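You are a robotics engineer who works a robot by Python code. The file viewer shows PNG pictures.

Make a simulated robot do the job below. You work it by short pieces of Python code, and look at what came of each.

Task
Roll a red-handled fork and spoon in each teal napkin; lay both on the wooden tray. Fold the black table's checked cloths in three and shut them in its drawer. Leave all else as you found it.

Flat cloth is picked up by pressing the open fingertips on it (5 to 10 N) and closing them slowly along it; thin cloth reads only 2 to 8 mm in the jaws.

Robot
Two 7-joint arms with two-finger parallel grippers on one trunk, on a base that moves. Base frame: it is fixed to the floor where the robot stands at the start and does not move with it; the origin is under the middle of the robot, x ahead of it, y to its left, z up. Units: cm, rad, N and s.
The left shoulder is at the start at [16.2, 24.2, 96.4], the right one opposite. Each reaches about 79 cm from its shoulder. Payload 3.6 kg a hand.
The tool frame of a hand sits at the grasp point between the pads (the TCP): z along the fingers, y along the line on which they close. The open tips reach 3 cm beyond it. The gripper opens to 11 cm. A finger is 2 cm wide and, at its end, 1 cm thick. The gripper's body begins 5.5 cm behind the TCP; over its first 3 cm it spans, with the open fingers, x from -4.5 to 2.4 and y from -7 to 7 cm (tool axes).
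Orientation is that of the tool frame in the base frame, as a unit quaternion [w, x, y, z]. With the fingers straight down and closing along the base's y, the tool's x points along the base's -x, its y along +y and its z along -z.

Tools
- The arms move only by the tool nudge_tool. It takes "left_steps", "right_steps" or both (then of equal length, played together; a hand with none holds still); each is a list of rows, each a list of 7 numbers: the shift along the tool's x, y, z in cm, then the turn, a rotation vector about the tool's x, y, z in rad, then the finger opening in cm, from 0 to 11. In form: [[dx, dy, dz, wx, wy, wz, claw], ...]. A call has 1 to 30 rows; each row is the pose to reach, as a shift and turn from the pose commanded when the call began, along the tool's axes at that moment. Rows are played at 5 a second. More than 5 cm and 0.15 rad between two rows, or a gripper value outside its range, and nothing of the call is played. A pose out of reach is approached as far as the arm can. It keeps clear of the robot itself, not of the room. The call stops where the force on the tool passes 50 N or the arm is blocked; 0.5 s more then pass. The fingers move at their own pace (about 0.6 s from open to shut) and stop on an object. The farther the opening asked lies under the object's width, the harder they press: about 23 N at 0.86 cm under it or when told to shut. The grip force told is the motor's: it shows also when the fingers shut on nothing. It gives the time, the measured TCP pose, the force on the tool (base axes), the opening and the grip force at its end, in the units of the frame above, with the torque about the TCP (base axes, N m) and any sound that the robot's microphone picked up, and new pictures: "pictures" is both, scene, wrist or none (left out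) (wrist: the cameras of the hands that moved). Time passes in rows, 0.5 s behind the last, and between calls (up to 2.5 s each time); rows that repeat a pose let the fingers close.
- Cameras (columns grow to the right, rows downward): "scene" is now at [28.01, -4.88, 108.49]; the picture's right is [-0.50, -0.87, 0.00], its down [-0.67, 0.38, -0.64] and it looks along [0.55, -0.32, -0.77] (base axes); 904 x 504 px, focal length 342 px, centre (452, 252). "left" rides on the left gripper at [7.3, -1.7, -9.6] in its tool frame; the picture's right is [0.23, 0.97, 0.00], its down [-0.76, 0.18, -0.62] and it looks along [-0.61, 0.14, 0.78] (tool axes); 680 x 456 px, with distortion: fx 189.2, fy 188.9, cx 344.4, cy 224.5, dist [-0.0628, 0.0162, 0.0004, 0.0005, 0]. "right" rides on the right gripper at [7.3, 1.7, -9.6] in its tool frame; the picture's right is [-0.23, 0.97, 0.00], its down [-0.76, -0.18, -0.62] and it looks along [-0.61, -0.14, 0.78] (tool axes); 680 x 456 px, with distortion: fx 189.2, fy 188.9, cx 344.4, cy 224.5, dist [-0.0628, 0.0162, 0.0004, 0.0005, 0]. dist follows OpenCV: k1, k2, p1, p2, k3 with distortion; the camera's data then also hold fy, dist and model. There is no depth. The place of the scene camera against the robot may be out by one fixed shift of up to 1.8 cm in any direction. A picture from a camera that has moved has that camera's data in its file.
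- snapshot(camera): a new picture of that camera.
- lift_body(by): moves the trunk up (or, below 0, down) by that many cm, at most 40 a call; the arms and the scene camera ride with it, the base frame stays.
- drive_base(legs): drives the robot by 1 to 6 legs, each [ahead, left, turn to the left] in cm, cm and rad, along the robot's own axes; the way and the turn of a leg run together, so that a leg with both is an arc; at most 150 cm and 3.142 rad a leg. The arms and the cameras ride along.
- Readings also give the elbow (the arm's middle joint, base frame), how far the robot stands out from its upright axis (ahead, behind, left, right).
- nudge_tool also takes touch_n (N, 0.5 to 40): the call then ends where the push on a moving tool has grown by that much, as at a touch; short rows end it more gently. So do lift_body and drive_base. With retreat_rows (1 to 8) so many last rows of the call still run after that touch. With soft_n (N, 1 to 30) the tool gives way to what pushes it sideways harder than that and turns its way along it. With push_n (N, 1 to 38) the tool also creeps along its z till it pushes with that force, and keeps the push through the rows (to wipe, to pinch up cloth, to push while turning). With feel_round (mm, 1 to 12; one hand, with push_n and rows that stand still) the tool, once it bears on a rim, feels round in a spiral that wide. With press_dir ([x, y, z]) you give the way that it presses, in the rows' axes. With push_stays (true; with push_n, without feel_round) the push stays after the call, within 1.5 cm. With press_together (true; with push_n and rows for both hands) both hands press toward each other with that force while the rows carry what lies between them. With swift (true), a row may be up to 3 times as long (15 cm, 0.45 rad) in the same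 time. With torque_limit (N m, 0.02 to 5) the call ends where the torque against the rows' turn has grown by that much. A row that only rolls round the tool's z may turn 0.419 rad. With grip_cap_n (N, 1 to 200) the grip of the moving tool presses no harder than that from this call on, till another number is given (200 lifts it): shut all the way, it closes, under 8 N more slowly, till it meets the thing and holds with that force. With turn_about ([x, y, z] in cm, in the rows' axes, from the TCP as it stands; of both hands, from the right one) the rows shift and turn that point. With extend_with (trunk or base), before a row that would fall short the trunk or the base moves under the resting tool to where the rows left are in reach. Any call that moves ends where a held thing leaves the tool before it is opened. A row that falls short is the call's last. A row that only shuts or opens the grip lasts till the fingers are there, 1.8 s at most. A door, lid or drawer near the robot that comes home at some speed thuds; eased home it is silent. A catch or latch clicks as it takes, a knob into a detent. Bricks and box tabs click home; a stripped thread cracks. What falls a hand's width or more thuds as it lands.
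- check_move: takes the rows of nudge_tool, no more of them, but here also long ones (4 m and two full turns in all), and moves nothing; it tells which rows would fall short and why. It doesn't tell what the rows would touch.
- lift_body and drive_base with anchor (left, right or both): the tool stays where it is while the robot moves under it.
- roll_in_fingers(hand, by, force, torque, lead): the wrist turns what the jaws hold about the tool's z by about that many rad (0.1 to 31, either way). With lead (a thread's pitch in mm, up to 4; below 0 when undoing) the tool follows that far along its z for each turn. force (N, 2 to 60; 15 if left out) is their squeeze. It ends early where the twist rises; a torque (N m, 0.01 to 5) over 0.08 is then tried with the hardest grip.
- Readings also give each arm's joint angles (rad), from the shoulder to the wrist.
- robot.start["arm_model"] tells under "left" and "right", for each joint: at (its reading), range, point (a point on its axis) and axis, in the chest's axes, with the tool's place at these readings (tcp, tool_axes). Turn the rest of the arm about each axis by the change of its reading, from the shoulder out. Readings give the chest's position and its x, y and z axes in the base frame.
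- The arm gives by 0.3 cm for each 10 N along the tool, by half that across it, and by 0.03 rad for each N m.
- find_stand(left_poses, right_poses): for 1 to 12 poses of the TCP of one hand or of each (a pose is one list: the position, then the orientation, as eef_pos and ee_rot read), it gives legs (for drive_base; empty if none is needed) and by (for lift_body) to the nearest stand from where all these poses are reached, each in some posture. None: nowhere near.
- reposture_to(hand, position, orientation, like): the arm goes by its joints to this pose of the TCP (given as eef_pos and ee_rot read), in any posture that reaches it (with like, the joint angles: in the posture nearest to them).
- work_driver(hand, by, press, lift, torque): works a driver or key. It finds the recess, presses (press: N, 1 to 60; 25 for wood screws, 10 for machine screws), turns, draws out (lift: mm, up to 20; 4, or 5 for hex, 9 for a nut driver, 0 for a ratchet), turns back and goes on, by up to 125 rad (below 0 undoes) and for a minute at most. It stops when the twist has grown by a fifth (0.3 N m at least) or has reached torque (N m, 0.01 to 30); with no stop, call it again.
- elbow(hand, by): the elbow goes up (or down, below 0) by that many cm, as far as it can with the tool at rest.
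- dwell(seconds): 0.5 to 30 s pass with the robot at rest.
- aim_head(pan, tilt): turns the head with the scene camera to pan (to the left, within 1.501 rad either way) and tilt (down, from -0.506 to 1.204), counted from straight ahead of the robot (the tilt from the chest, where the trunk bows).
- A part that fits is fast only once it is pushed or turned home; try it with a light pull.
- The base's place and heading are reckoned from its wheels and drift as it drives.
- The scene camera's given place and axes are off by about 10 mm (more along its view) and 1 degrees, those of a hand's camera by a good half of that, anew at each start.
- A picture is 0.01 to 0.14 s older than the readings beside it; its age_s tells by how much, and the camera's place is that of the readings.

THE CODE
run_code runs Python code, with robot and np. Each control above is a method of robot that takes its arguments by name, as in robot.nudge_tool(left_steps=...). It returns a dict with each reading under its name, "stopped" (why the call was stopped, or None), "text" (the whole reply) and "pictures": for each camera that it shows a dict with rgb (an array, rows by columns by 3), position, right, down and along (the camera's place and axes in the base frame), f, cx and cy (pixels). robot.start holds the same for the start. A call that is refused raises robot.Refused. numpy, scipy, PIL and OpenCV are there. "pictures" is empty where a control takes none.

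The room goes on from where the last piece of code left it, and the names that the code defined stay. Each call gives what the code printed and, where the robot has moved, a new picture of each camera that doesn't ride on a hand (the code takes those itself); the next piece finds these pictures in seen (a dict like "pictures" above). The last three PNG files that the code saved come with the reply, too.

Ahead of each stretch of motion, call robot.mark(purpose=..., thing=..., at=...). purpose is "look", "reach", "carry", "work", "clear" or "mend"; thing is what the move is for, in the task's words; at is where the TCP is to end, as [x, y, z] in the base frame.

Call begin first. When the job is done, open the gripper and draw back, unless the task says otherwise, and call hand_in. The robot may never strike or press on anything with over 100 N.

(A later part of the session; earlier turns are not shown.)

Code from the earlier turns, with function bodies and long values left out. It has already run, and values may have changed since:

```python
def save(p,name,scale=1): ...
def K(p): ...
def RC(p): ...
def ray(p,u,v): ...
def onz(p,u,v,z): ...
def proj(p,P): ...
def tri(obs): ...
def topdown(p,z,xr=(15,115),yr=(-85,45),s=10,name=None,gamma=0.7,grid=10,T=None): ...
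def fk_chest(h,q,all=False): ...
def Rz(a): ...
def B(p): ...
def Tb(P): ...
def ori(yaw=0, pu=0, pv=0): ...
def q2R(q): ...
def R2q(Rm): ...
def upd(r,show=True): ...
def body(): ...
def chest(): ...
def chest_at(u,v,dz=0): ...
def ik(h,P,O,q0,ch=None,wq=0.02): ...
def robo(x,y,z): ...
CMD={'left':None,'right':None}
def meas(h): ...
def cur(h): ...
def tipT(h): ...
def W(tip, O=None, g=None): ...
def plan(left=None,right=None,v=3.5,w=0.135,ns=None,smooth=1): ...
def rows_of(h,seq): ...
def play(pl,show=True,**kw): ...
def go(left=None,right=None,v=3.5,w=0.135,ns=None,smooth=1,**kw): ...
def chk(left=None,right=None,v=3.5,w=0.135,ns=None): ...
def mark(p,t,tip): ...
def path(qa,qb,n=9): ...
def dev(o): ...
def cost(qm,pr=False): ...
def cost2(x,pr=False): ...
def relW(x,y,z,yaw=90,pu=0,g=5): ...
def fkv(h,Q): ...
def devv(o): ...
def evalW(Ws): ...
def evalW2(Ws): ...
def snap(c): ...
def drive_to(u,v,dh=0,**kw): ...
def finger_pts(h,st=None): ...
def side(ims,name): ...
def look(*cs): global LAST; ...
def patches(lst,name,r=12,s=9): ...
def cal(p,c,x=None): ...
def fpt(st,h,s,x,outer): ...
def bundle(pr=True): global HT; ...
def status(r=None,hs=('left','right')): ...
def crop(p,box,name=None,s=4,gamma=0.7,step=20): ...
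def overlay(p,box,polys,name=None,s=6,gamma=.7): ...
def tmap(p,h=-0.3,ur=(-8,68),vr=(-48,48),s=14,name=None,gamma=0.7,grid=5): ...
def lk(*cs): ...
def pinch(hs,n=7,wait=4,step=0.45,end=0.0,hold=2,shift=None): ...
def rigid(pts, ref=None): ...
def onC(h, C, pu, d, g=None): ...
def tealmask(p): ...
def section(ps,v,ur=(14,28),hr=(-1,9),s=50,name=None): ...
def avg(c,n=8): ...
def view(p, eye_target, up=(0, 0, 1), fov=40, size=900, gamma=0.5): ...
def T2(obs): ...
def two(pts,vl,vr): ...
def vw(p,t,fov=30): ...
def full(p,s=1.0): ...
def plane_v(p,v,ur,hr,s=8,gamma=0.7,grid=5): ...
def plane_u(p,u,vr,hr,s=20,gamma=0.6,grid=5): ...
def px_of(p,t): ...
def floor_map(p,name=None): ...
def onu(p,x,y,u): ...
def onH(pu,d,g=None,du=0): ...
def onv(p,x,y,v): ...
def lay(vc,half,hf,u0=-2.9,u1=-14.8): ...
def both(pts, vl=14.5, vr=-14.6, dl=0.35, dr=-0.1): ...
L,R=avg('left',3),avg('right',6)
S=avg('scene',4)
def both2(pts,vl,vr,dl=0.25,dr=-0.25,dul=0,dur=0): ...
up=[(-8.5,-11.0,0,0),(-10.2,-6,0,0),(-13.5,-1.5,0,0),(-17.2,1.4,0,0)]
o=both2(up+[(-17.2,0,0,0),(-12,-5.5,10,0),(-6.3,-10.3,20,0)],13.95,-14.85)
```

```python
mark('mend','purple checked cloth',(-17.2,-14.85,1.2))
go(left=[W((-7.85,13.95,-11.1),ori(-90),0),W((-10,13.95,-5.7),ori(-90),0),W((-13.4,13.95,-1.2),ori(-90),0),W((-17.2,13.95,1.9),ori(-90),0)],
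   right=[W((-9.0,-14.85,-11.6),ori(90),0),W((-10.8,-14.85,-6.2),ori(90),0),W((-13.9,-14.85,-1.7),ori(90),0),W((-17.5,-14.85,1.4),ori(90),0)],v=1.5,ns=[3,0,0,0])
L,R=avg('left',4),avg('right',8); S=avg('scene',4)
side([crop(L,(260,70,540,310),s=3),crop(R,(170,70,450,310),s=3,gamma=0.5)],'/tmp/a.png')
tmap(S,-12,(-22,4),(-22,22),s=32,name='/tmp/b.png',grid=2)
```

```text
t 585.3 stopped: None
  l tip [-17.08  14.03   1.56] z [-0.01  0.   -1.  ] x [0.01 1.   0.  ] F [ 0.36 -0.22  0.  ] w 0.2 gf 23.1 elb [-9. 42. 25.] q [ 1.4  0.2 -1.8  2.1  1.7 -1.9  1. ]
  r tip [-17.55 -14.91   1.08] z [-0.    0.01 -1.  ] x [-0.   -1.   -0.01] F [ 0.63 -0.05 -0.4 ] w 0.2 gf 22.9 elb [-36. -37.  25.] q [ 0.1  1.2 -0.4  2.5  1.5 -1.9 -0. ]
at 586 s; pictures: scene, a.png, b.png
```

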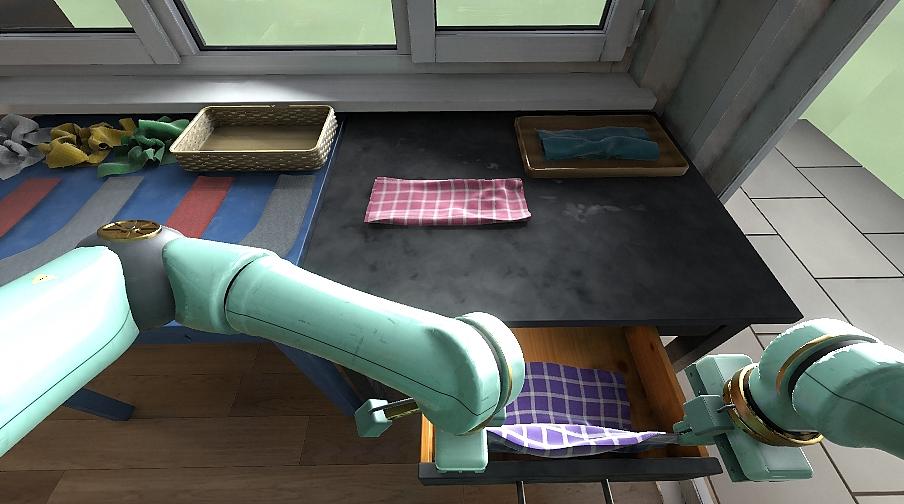

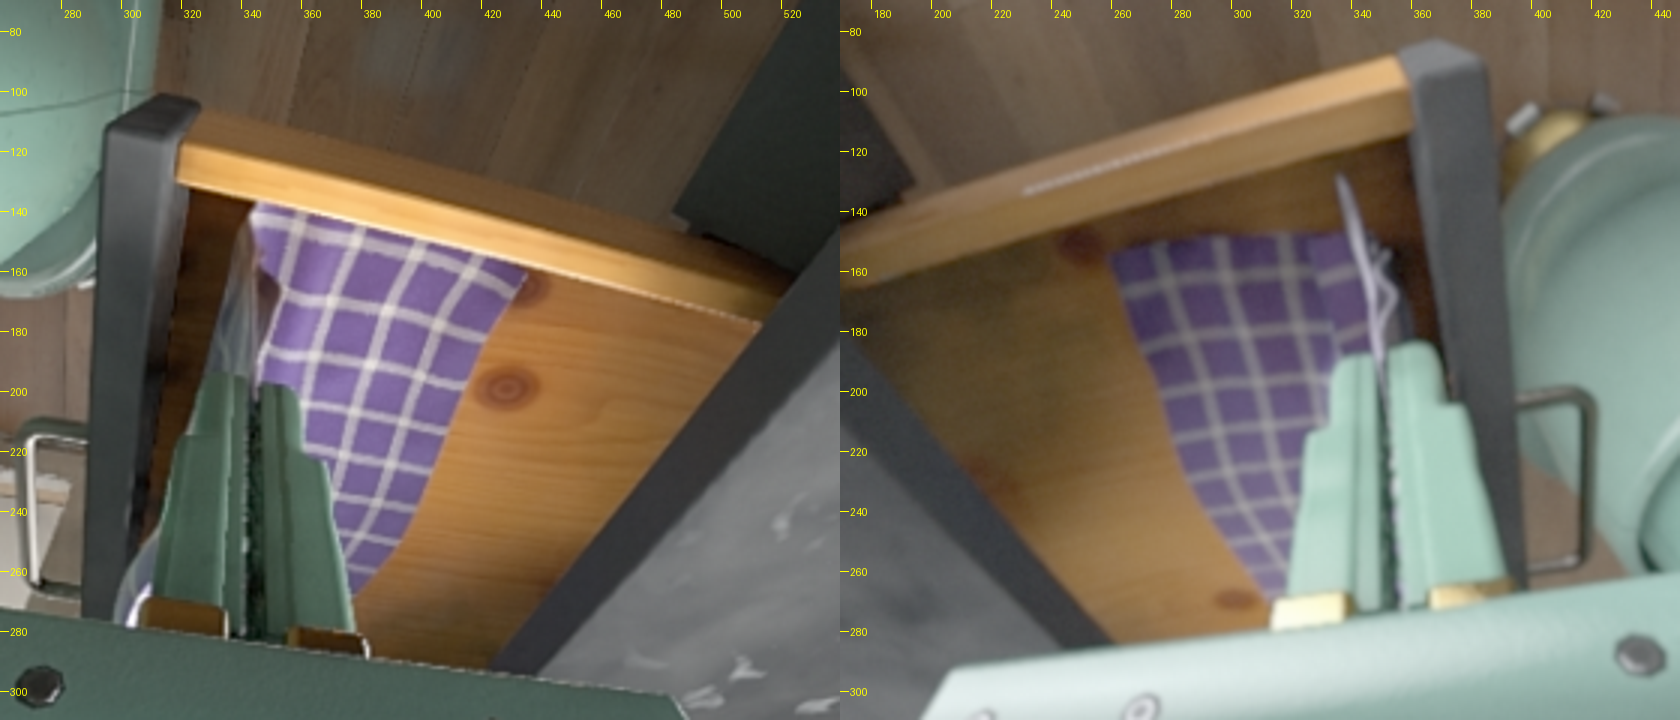

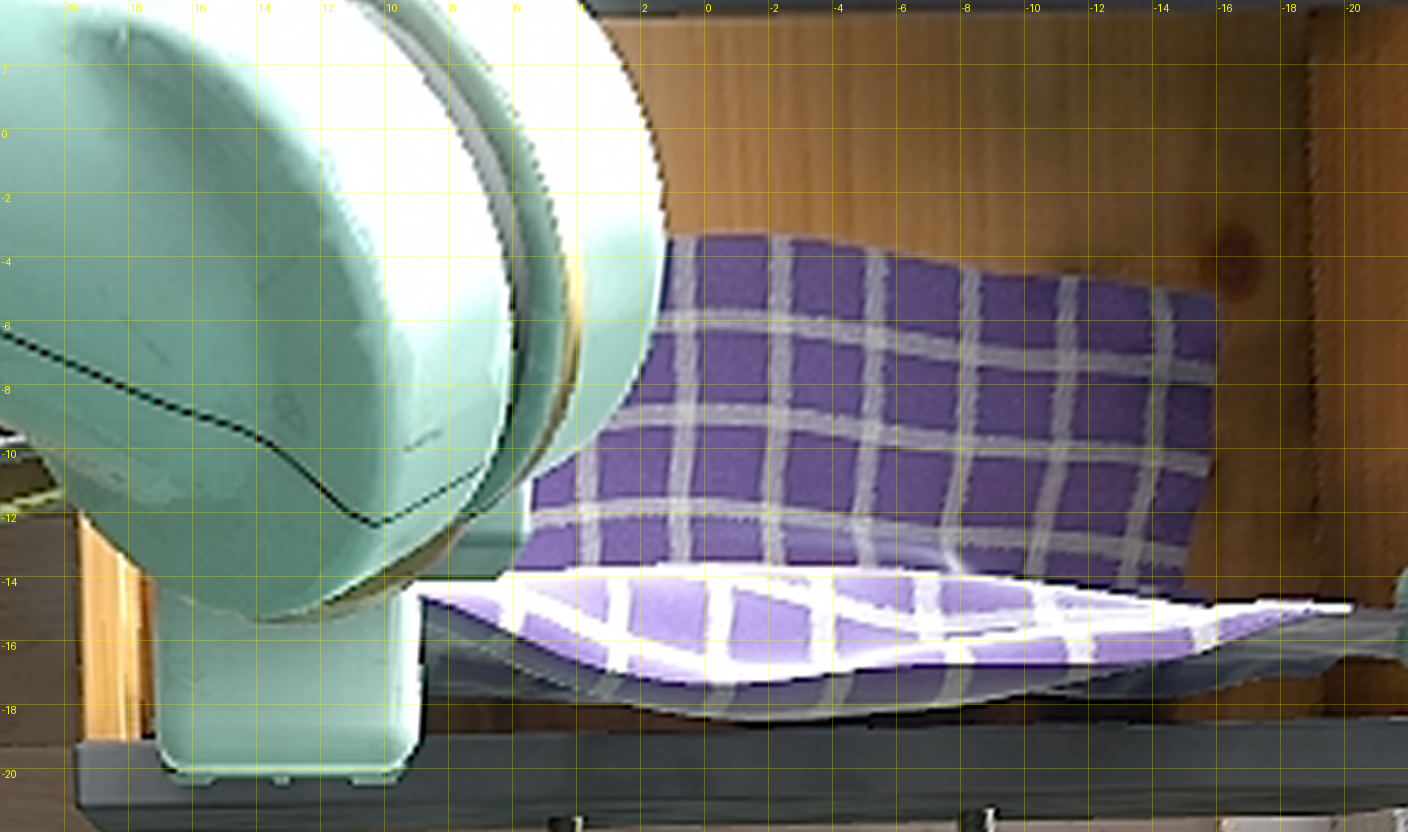

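```python
L,R=avg('left',10),avg('right',20)
side([crop(L,(305,115,405,215),s=8,step=10),crop(R,(285,110,385,210),s=8,gamma=0.45,step=10)],'/tmp/a.png')
side([tmap(L,-11.9,(-21,0),(0,20),s=36,grid=2),tmap(R,-12.4,(-21,0),(-21,-1),s=36,grid=2,gamma=0.5)],'/tmp/b.png')
print(Tb(L['position']),Tb(R['position']))
for v in(-16,-17,-18,-18.5): print(v,onv(R,336,128,v))
```

```text
[-18.64  21.75  13.79] [-18.45 -22.3   13.06]
-16 [-15.89 -16.   -18.69]
-17 [-16.29 -17.   -13.65]
-18 [-16.7  -18.    -8.61]
-18.5 [-16.91 -18.5   -6.09]
at 586 s; pictures: a.png, b.png
```

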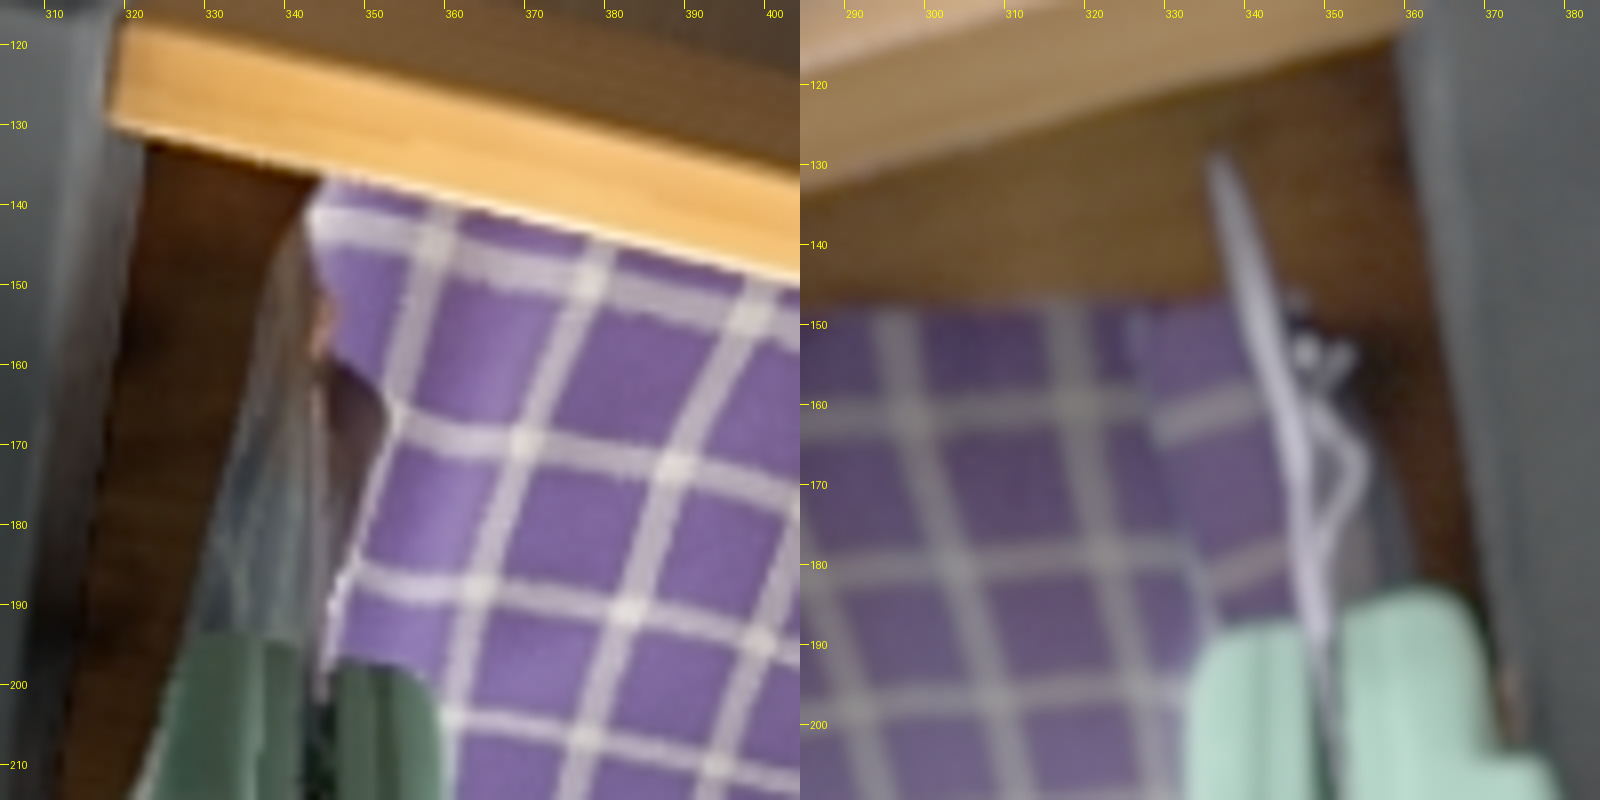

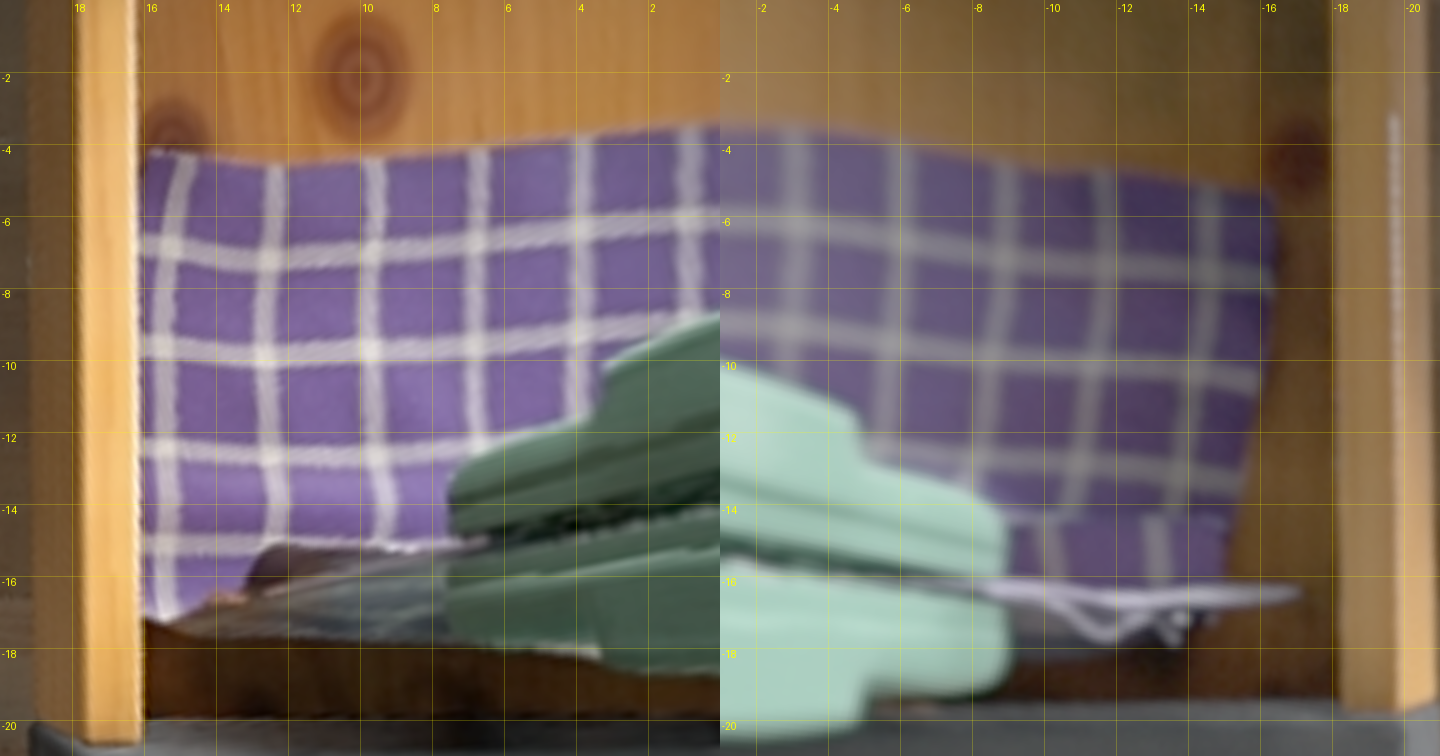

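```python
mark('work','purple checked cloth',(-7.9,-14.5,-10.6))
CMD['left']=CMD['right']=None
go(left=[W((-15.3,14.7,-0.2),ori(-90),0),W((-11.5,14.9,-5.1),ori(-90),0),W((-7.8,14.9,-10.1),ori(-90),0)],
   right=[W((-15.7,-14.6,-0.7),ori(90),0),W((-11.9,-14.5,-5.6),ori(90),0),W((-8.1,-14.5,-10.6),ori(90),0)],v=[0.9,1.3,1.2])
L,R=avg('left',4),avg('right',8); S=avg('scene',4)
side([crop(L,(220,130,500,330),s=3),crop(R,(190,130,470,330),s=3,gamma=0.5)],'/tmp/a.png')
tmap(S,-12,(-22,4),(-22,22),s=32,name='/tmp/b.png',grid=2)
```

```text
t 589.2 stopped: None
  l tip [ -7.89  14.9  -10.16] z [-0. -0. -1.] x [-0.01  1.   -0.  ] F [ 0.44 -0.1   0.  ] w 0.2 gf 22.5 elb [-13.  42.  20.] q [ 1.2  0.2 -1.7  1.6  1.4 -1.6  0.4]
  r tip [ -8.09 -14.47 -10.64] z [-0. -0. -1.] x [ 0.01 -1.    0.  ] F [ 0.32 -0.03  0.2 ] w 0.2 gf 23.3 elb [-33. -29.  15.] q [ 0.3  0.8 -0.6  1.9  1.3 -1.8 -0.4]
at 589 s; pictures: scene, a.png, b.png
```

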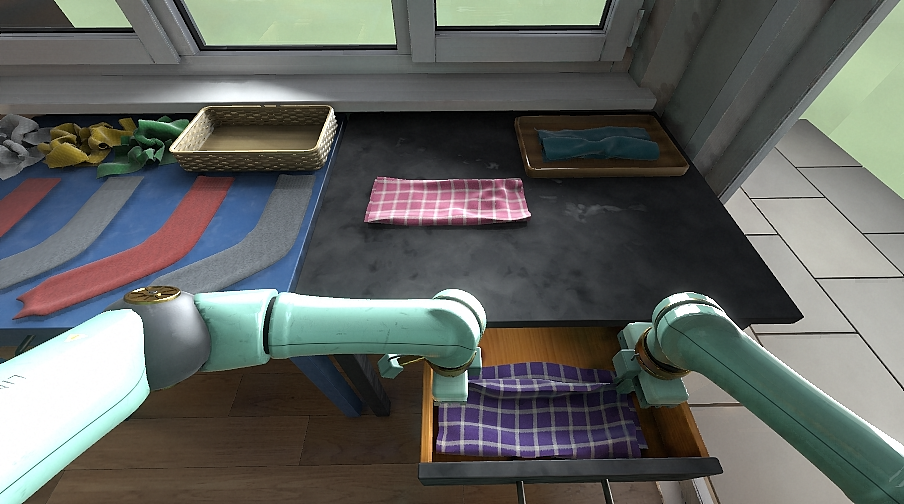

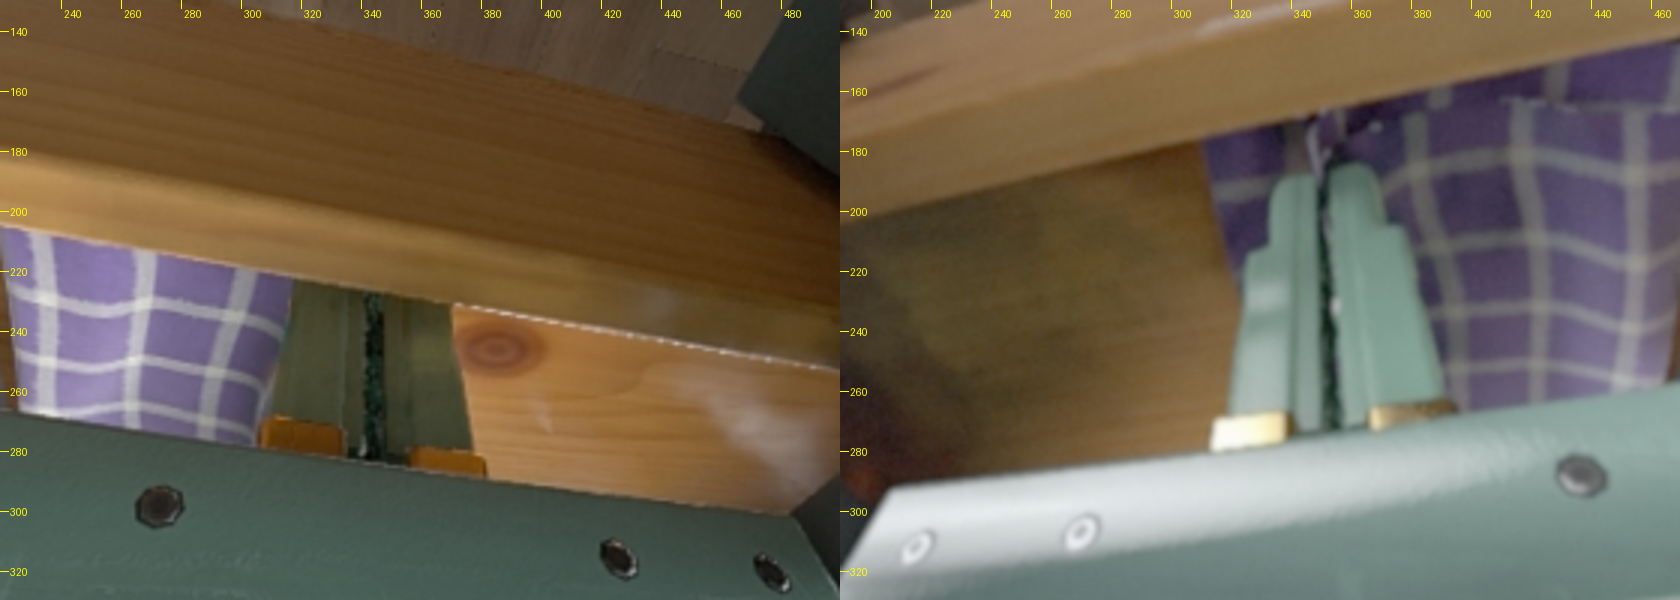

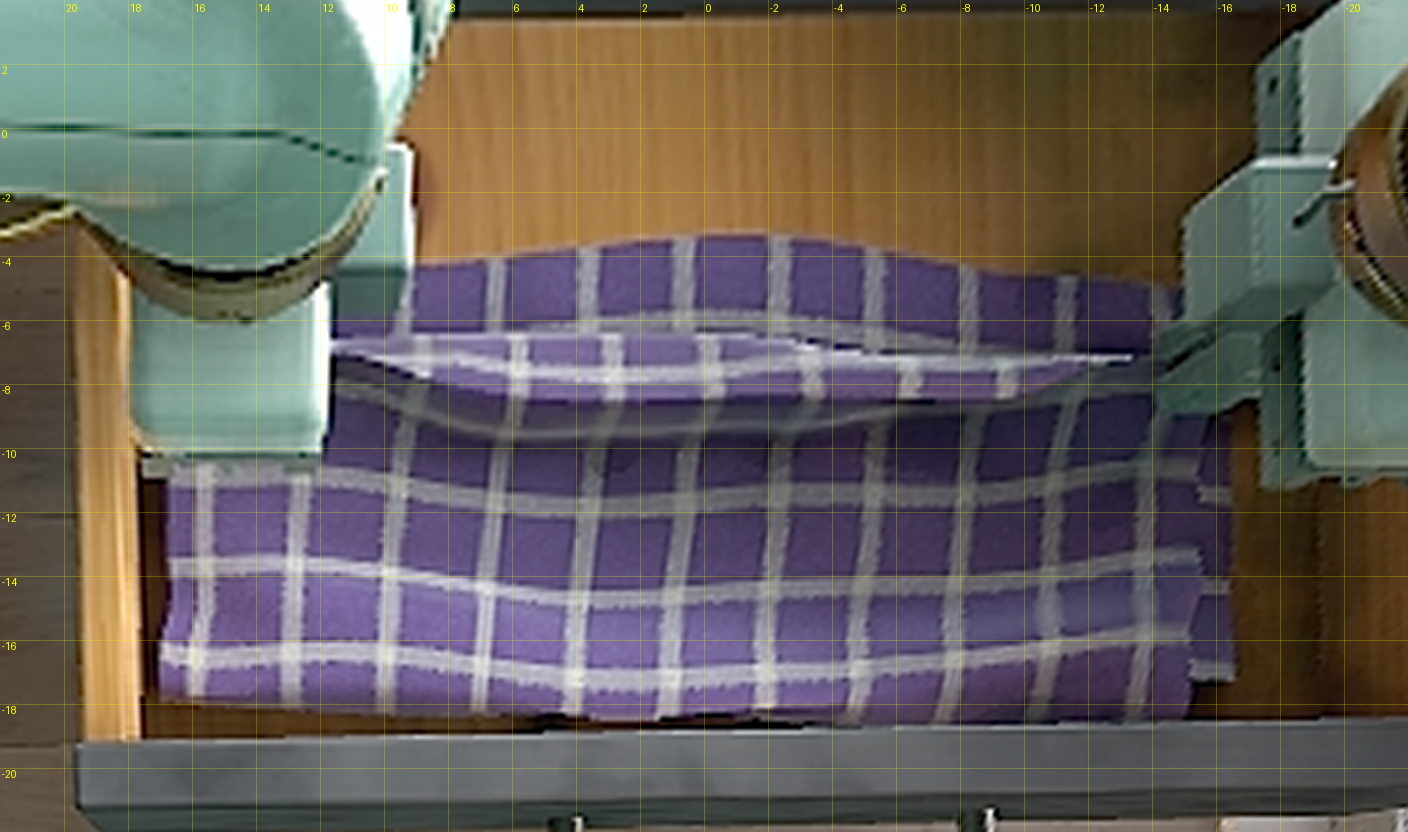

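```python
mark('clear','purple checked cloth',(-7,-14.5,5))
o=dict(left=[W((-7.3,14.9,-10.4),ori(-90,2),0),W((-6.9,14.9,-10.5),ori(-90,6),2.2),W((-4.9,14.9,-10.5),ori(-90,17),2.6),W((-4.9,14.9,-7.5),ori(-90,17),3.0),W((-5.5,17,-1),ori(-90,8),3.6),W((-3,20,6),ori(-90,0),4.2)],
   right=[W((-7.4,-14.5,-10.9),ori(90,2),0),W((-7.0,-14.5,-11.0),ori(90,6),2.2),W((-4.9,-14.5,-11.0),ori(90,17),2.6),W((-4.9,-14.5,-8),ori(90,17),3.0),W((-5.5,-14,-1.5),ori(90,8),3.6),W((-3,-11,5.5),ori(90,0),4.2)])
o['left'][4]=W((-5.5,14.9,-1),ori(-90,8),3.6); o['left'][5]=W((-3,18,6),ori(-90,0),4.2)
chk(**o,v=[0.5,1,0.7,1.5,2.5,3],ns=[2,3,3,0,0,0])
go(**o,v=[0.5,1,0.7,1.5,2.5,3],ns=[2,3,3,0,0,0])
L,R=avg('left',6),avg('right',10); S=avg('scene',6)
side([tmap(L,-11.6,(-21,0),(0,20),s=36,grid=2),tmap(R,-12.1,(-21,0),(-21,-1),s=36,grid=2,gamma=0.5)],'/tmp/a.png')
tmap(S,-12,(-22,4),(-22,22),s=32,name='/tmp/b.png',grid=2)
```

```text
16 rows: every row is in reach
t 592.8 stopped: None
  l tip [-3.13 17.95  6.  ] z [-0.  0. -1.] x [-0.  1.  0.] F [0.68 0.16 0.4 ] w 4.22 gf 0.0 elb [-8. 46. 29.] q [ 1.5  0.3 -1.5  1.8  1.9 -1.9  0.5]
  r tip [ -3.04 -10.93   5.51] z [-0.   -0.01 -1.  ] x [ 0.   -1.    0.01] F [ 0.56 -0.17 -0.4 ] w 4.2 gf 0.0 elb [-23. -31.  21.] q [ 0.8  0.8 -0.7  2.1  1.9 -2.3  0.2]
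at 593 s; pictures: scene, a.png, b.png
```

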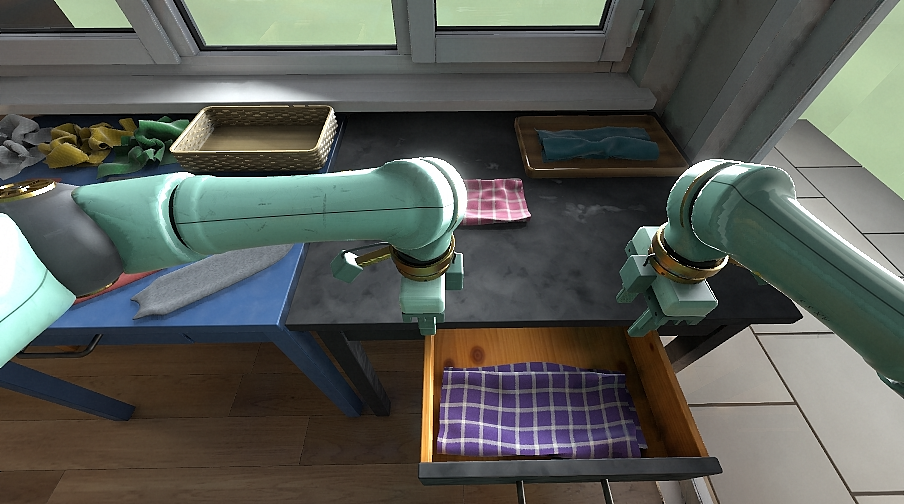

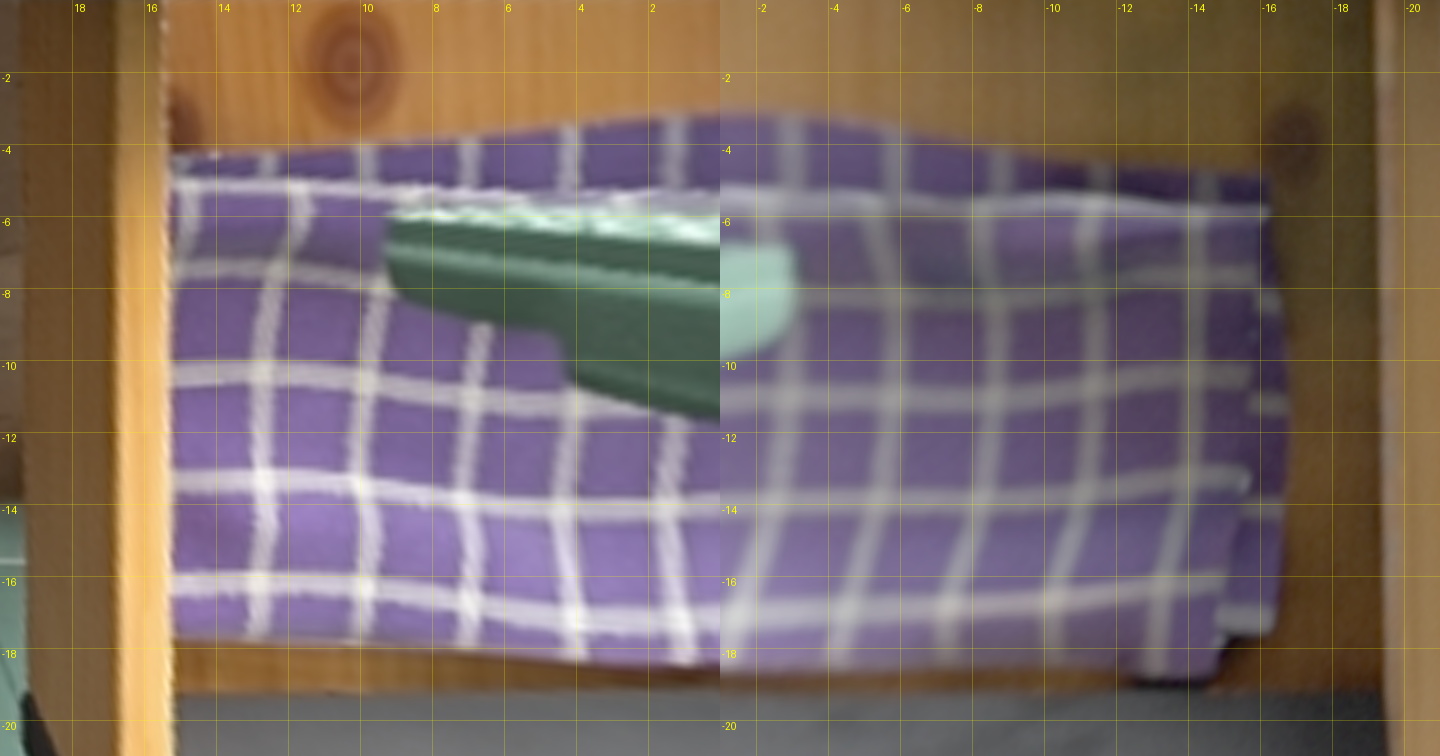

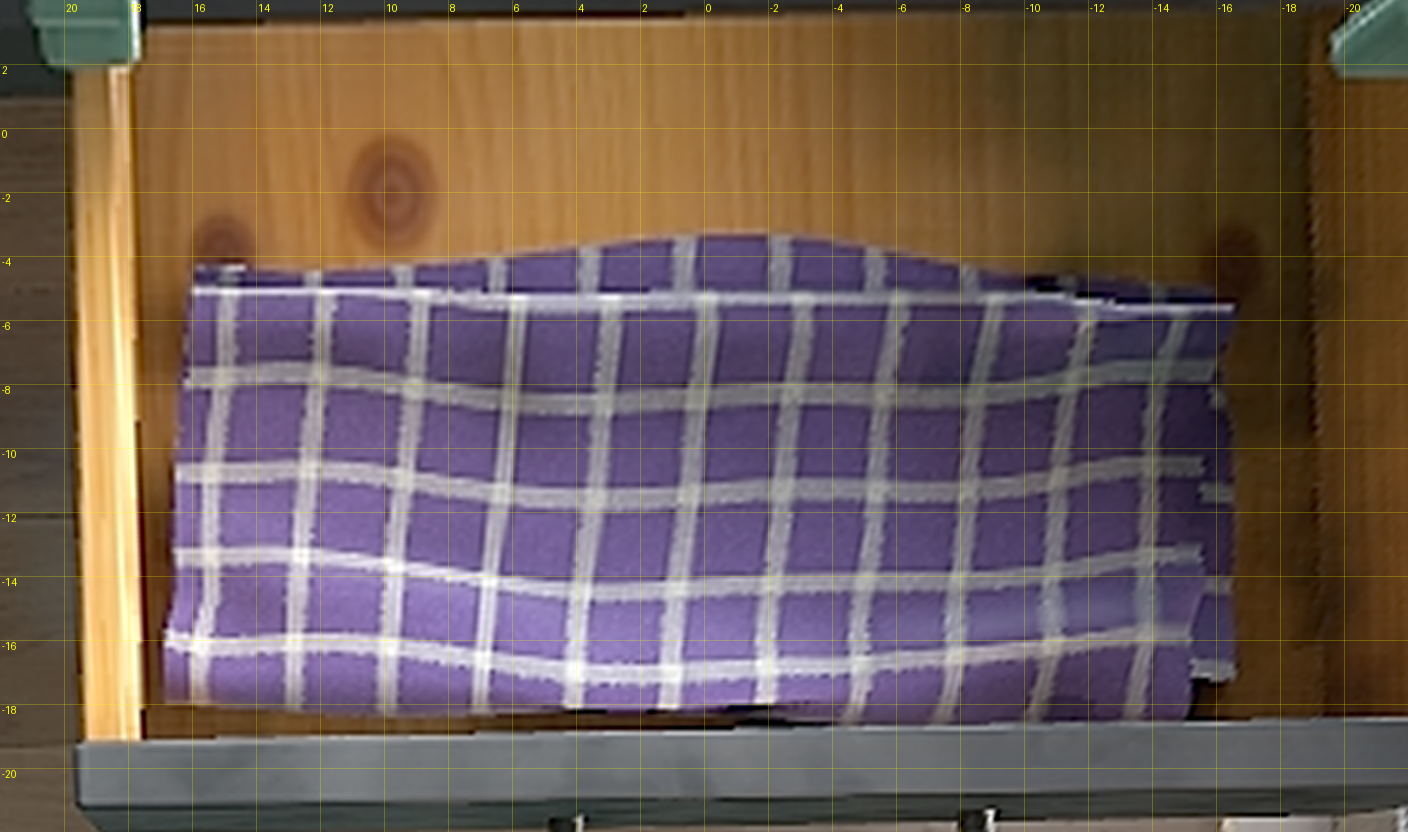

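```python
mark('reach','pink checked cloth',(20.5,1,5))
o=dict(left=[W((8,24.5,11),ori(-90,0),5),W((19.5,29.3,14.3),ori(-90,3),6)],right=[W((8,-4,10.5),ori(90,0),5),W((19.5,1,13.8),ori(90,3),6)])
chk(**o); go(**o)
r=upd(robot.lift_body(by=-9)); CMD['left']=CMD['right']=None; body()
L,R=avg('left',6),avg('right',10); S=avg('scene',6)
side([tmap(L,0.6,(15,38),(18,38),s=36,grid=2),tmap(R,0.1,(15,38),(-7,13),s=36,grid=2,gamma=0.7)],'/tmp/a.png')
side([crop(L,(290,120,560,330),s=3),crop(R,(140,120,410,330),s=3,gamma=0.7)],'/tmp/b.png')
```

```text
8 rows: every row is in reach
t 594.9 stopped: None
  l tip [19.45 29.32 14.29] z [ 0.05  0.   -1.  ] x [0. 1. 0.] F [ 0.31 -0.44  0.2 ] w 6.03 gf 0.1 elb [-7. 44. 34.] q [ 1.6  0.2 -1.3  0.9  1.9 -2.  -0.3]
  r tip [19.45  1.3  13.75] z [ 0.05 -0.   -1.  ] x [ 0.01 -1.    0.  ] F [ 0.1   0.02 -0.2 ] w 6.0 gf 0.0 elb [ -7. -11.  30.] q [ 1.5  0.1 -0.8  0.9  1.6 -2.3 -0.2]
t 596.5 stopped: None
  l tip [19.36 29.27  5.43] z [ 0.06  0.01 -1.  ] x [0.   1.   0.01] F [ 0.32 -0.03  0.2 ] w 6.03 gf 0.0 elb [-4. 47. 23.] q [ 1.7  0.3 -1.2  1.2  1.9 -2.1 -0.1]
  r tip [19.45  1.27  4.89] z [ 0.06 -0.   -1.  ] x [ 0. -1.  0.] F [ 0.36 -0.22 -0.2 ] w 6.0 gf 0.1 elb [ -4. -16.  20.] q [ 1.6  0.3 -1.   1.2  1.9 -2.3 -0. ]
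base uv [-47.45  15.42] rel heading 0.0 chest [-35.41  15.38  30.07] axes [[0.9173, -0.2184, -0.333], [0.2316, 0.9728, 0.0], [0.324, -0.0771, 0.9429]] travel [-13.4, 62.9] out [72.0, 29.0, 40.0, 39.0] head [0.0, 0.92]
at 597 s; pictures: scene, a.png, b.png
```

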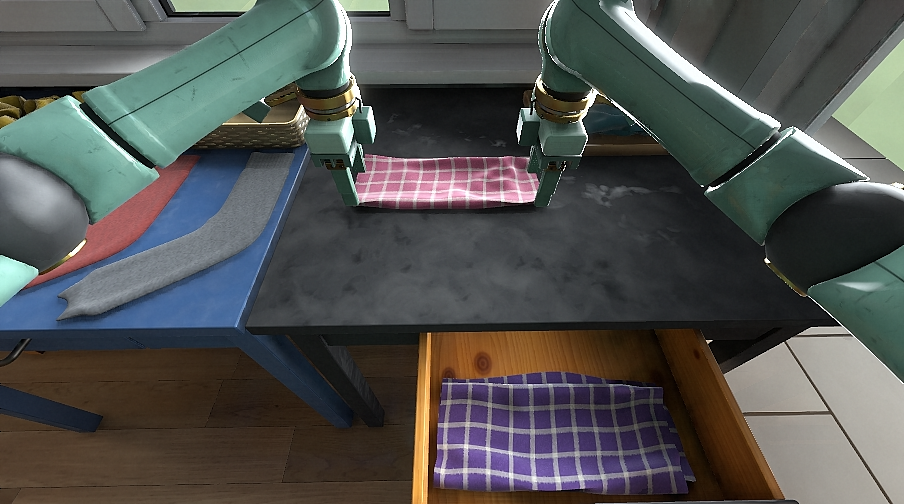

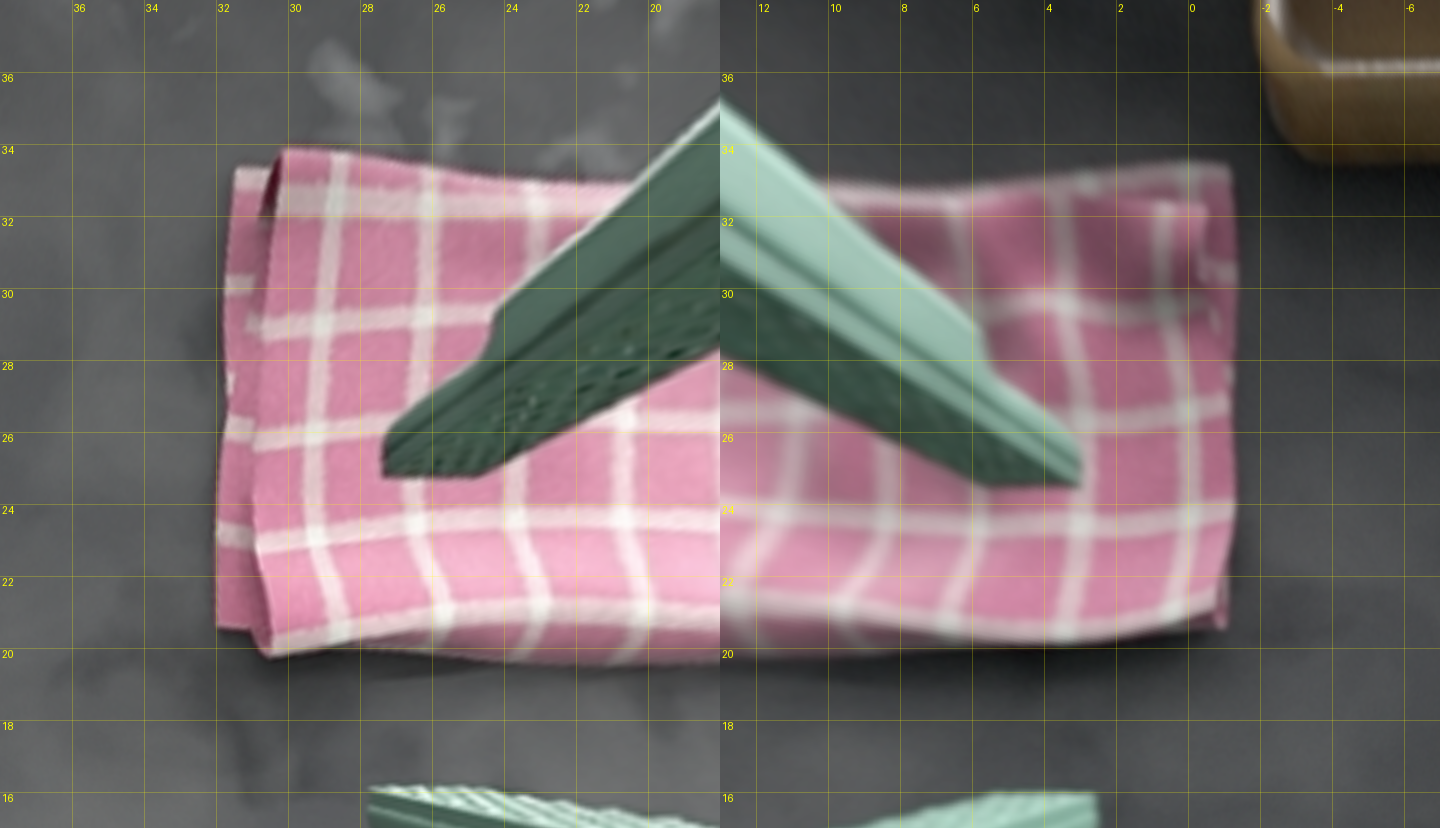

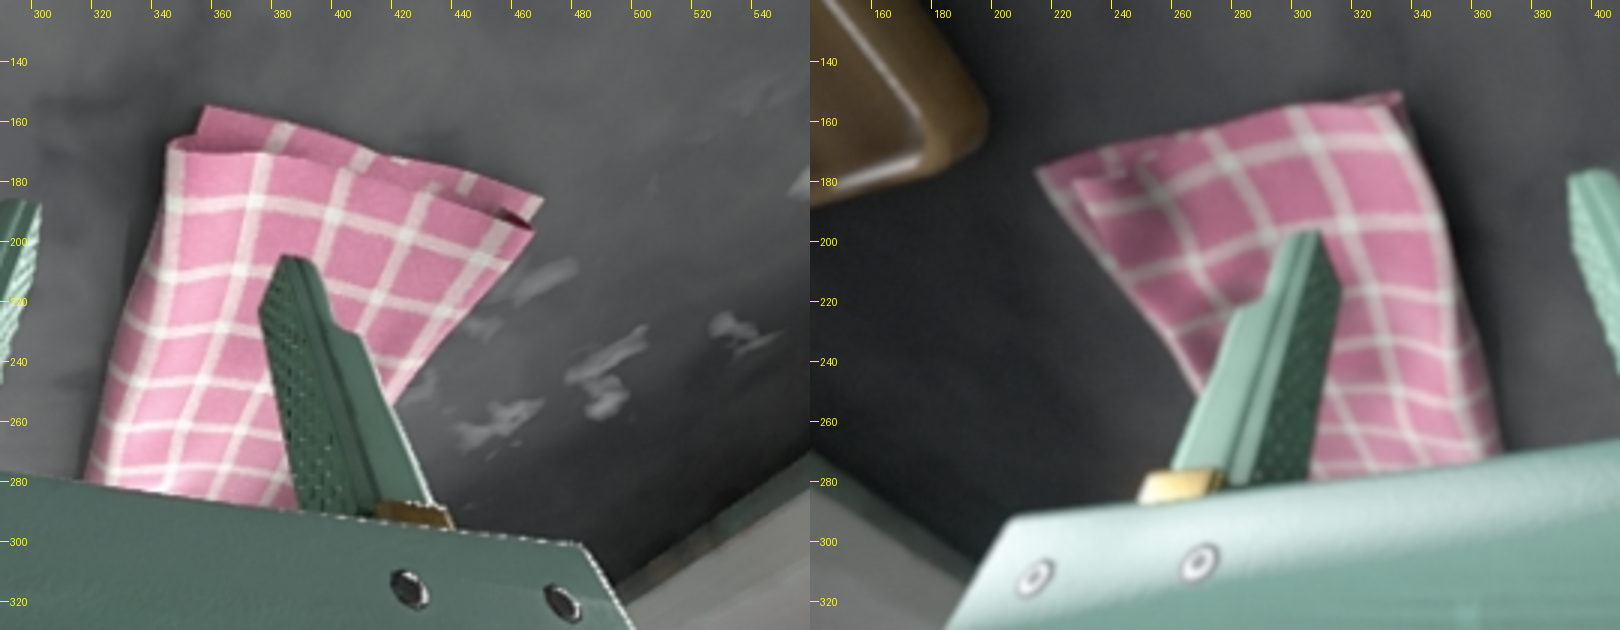

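```python
mark('reach','pink checked cloth',(22.05,1.6,0))
o=dict(left=[W((21.4,29.3,3),ori(-90,2.5),5.3),W((21.55,29.3,0.9),ori(-90,2.5),5.3)],right=[W((21.9,1.6,2.5),ori(90,2.5),5.3),W((22.05,1.6,0.4),ori(90,2.5),5.3)])
chk(left=o['left']+[W((24.2,29.3,0.3))],right=o['right']+[W((24.7,1.6,-0.2))])
go(**o,v=[2,1.1])
L,R=avg('left',3),avg('right',5)
side([crop(L,(260,120,480,300),s=3.5),crop(R,(220,120,440,300),s=3.5,gamma=0.7)],'/tmp/a.png')
```

```text
3 rows: every row is in reach
t 597.8 stopped: None
  l tip [21.54 29.41  0.73] z [ 0.04 -0.01 -1.  ] x [-0.    1.   -0.01] F [ 0.41 -0.    0.3 ] w 5.33 gf 0.0 elb [-4. 45. 21.] q [ 1.6  0.3 -1.2  1.   1.8 -2.  -0.2]
  r tip [21.99  1.59  0.25] z [ 0.04 -0.   -1.  ] x [ 0. -1.  0.] F [ 0.51  0.02 -0.1 ] w 5.3 gf 0.1 elb [ -4. -12.  19.] q [ 1.5  0.2 -1.   1.   1.6 -2.1 -0.3]
at 598 s; pictures: scene, a.png
```

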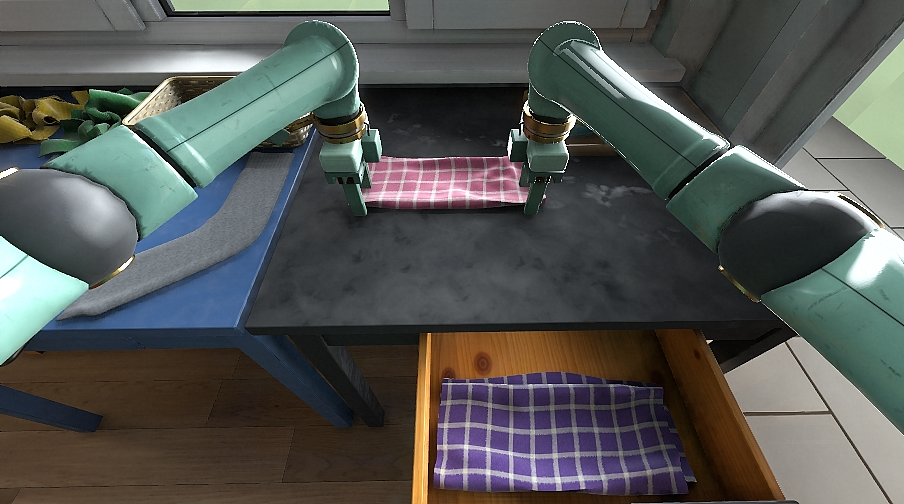

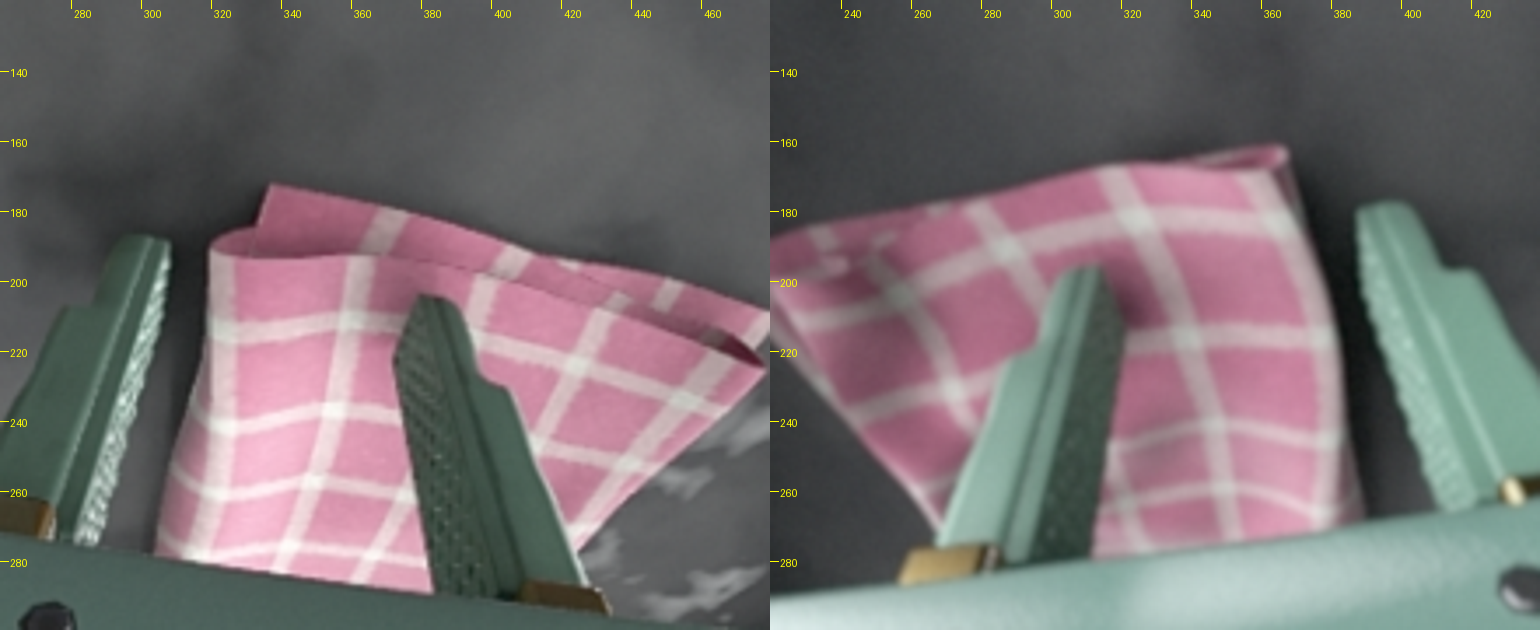

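```python
r=pinch(['left','right'],wait=3,step=0.42,n=6.5,shift={'left':(2.55,0,0.05),'right':(2.55,0,0.05)})
L,R=avg('left',3),avg('right',5)
side([crop(L,(260,120,480,300),s=3.5),crop(R,(220,120,440,300),s=3.5,gamma=0.7)],'/tmp/a.png')
S=avg('scene',3); crop(S,(330,130,580,240),'/tmp/b.png',s=6)
```

```text
t 601.6 stopped: None
  l tip [24.12 29.3   0.45] z [ 0.04 -0.01 -1.  ] x [-0.01  1.   -0.01] F [-0.57 -1.06  6.4 ] w 0.8 gf 19.5 elb [-3. 41. 22.] q [ 1.6  0.1 -1.1  0.7  1.7 -1.9 -0.4]
  r tip [24.51  1.7  -0.04] z [ 0.04  0.   -1.  ] x [ 0.01 -1.   -0.  ] F [-1.57  0.96  6.5 ] w 0.95 gf 22.4 elb [-3. -9. 21.] q [ 1.6  0.1 -1.   0.7  1.5 -2.  -0.5]
  extra {'left_mean force': [-0.82, -0.88, 5.71], 'right_mean force': [-1.23, 1.39, 6.67]}
at 602 s; pictures: scene, a.png, b.png
```

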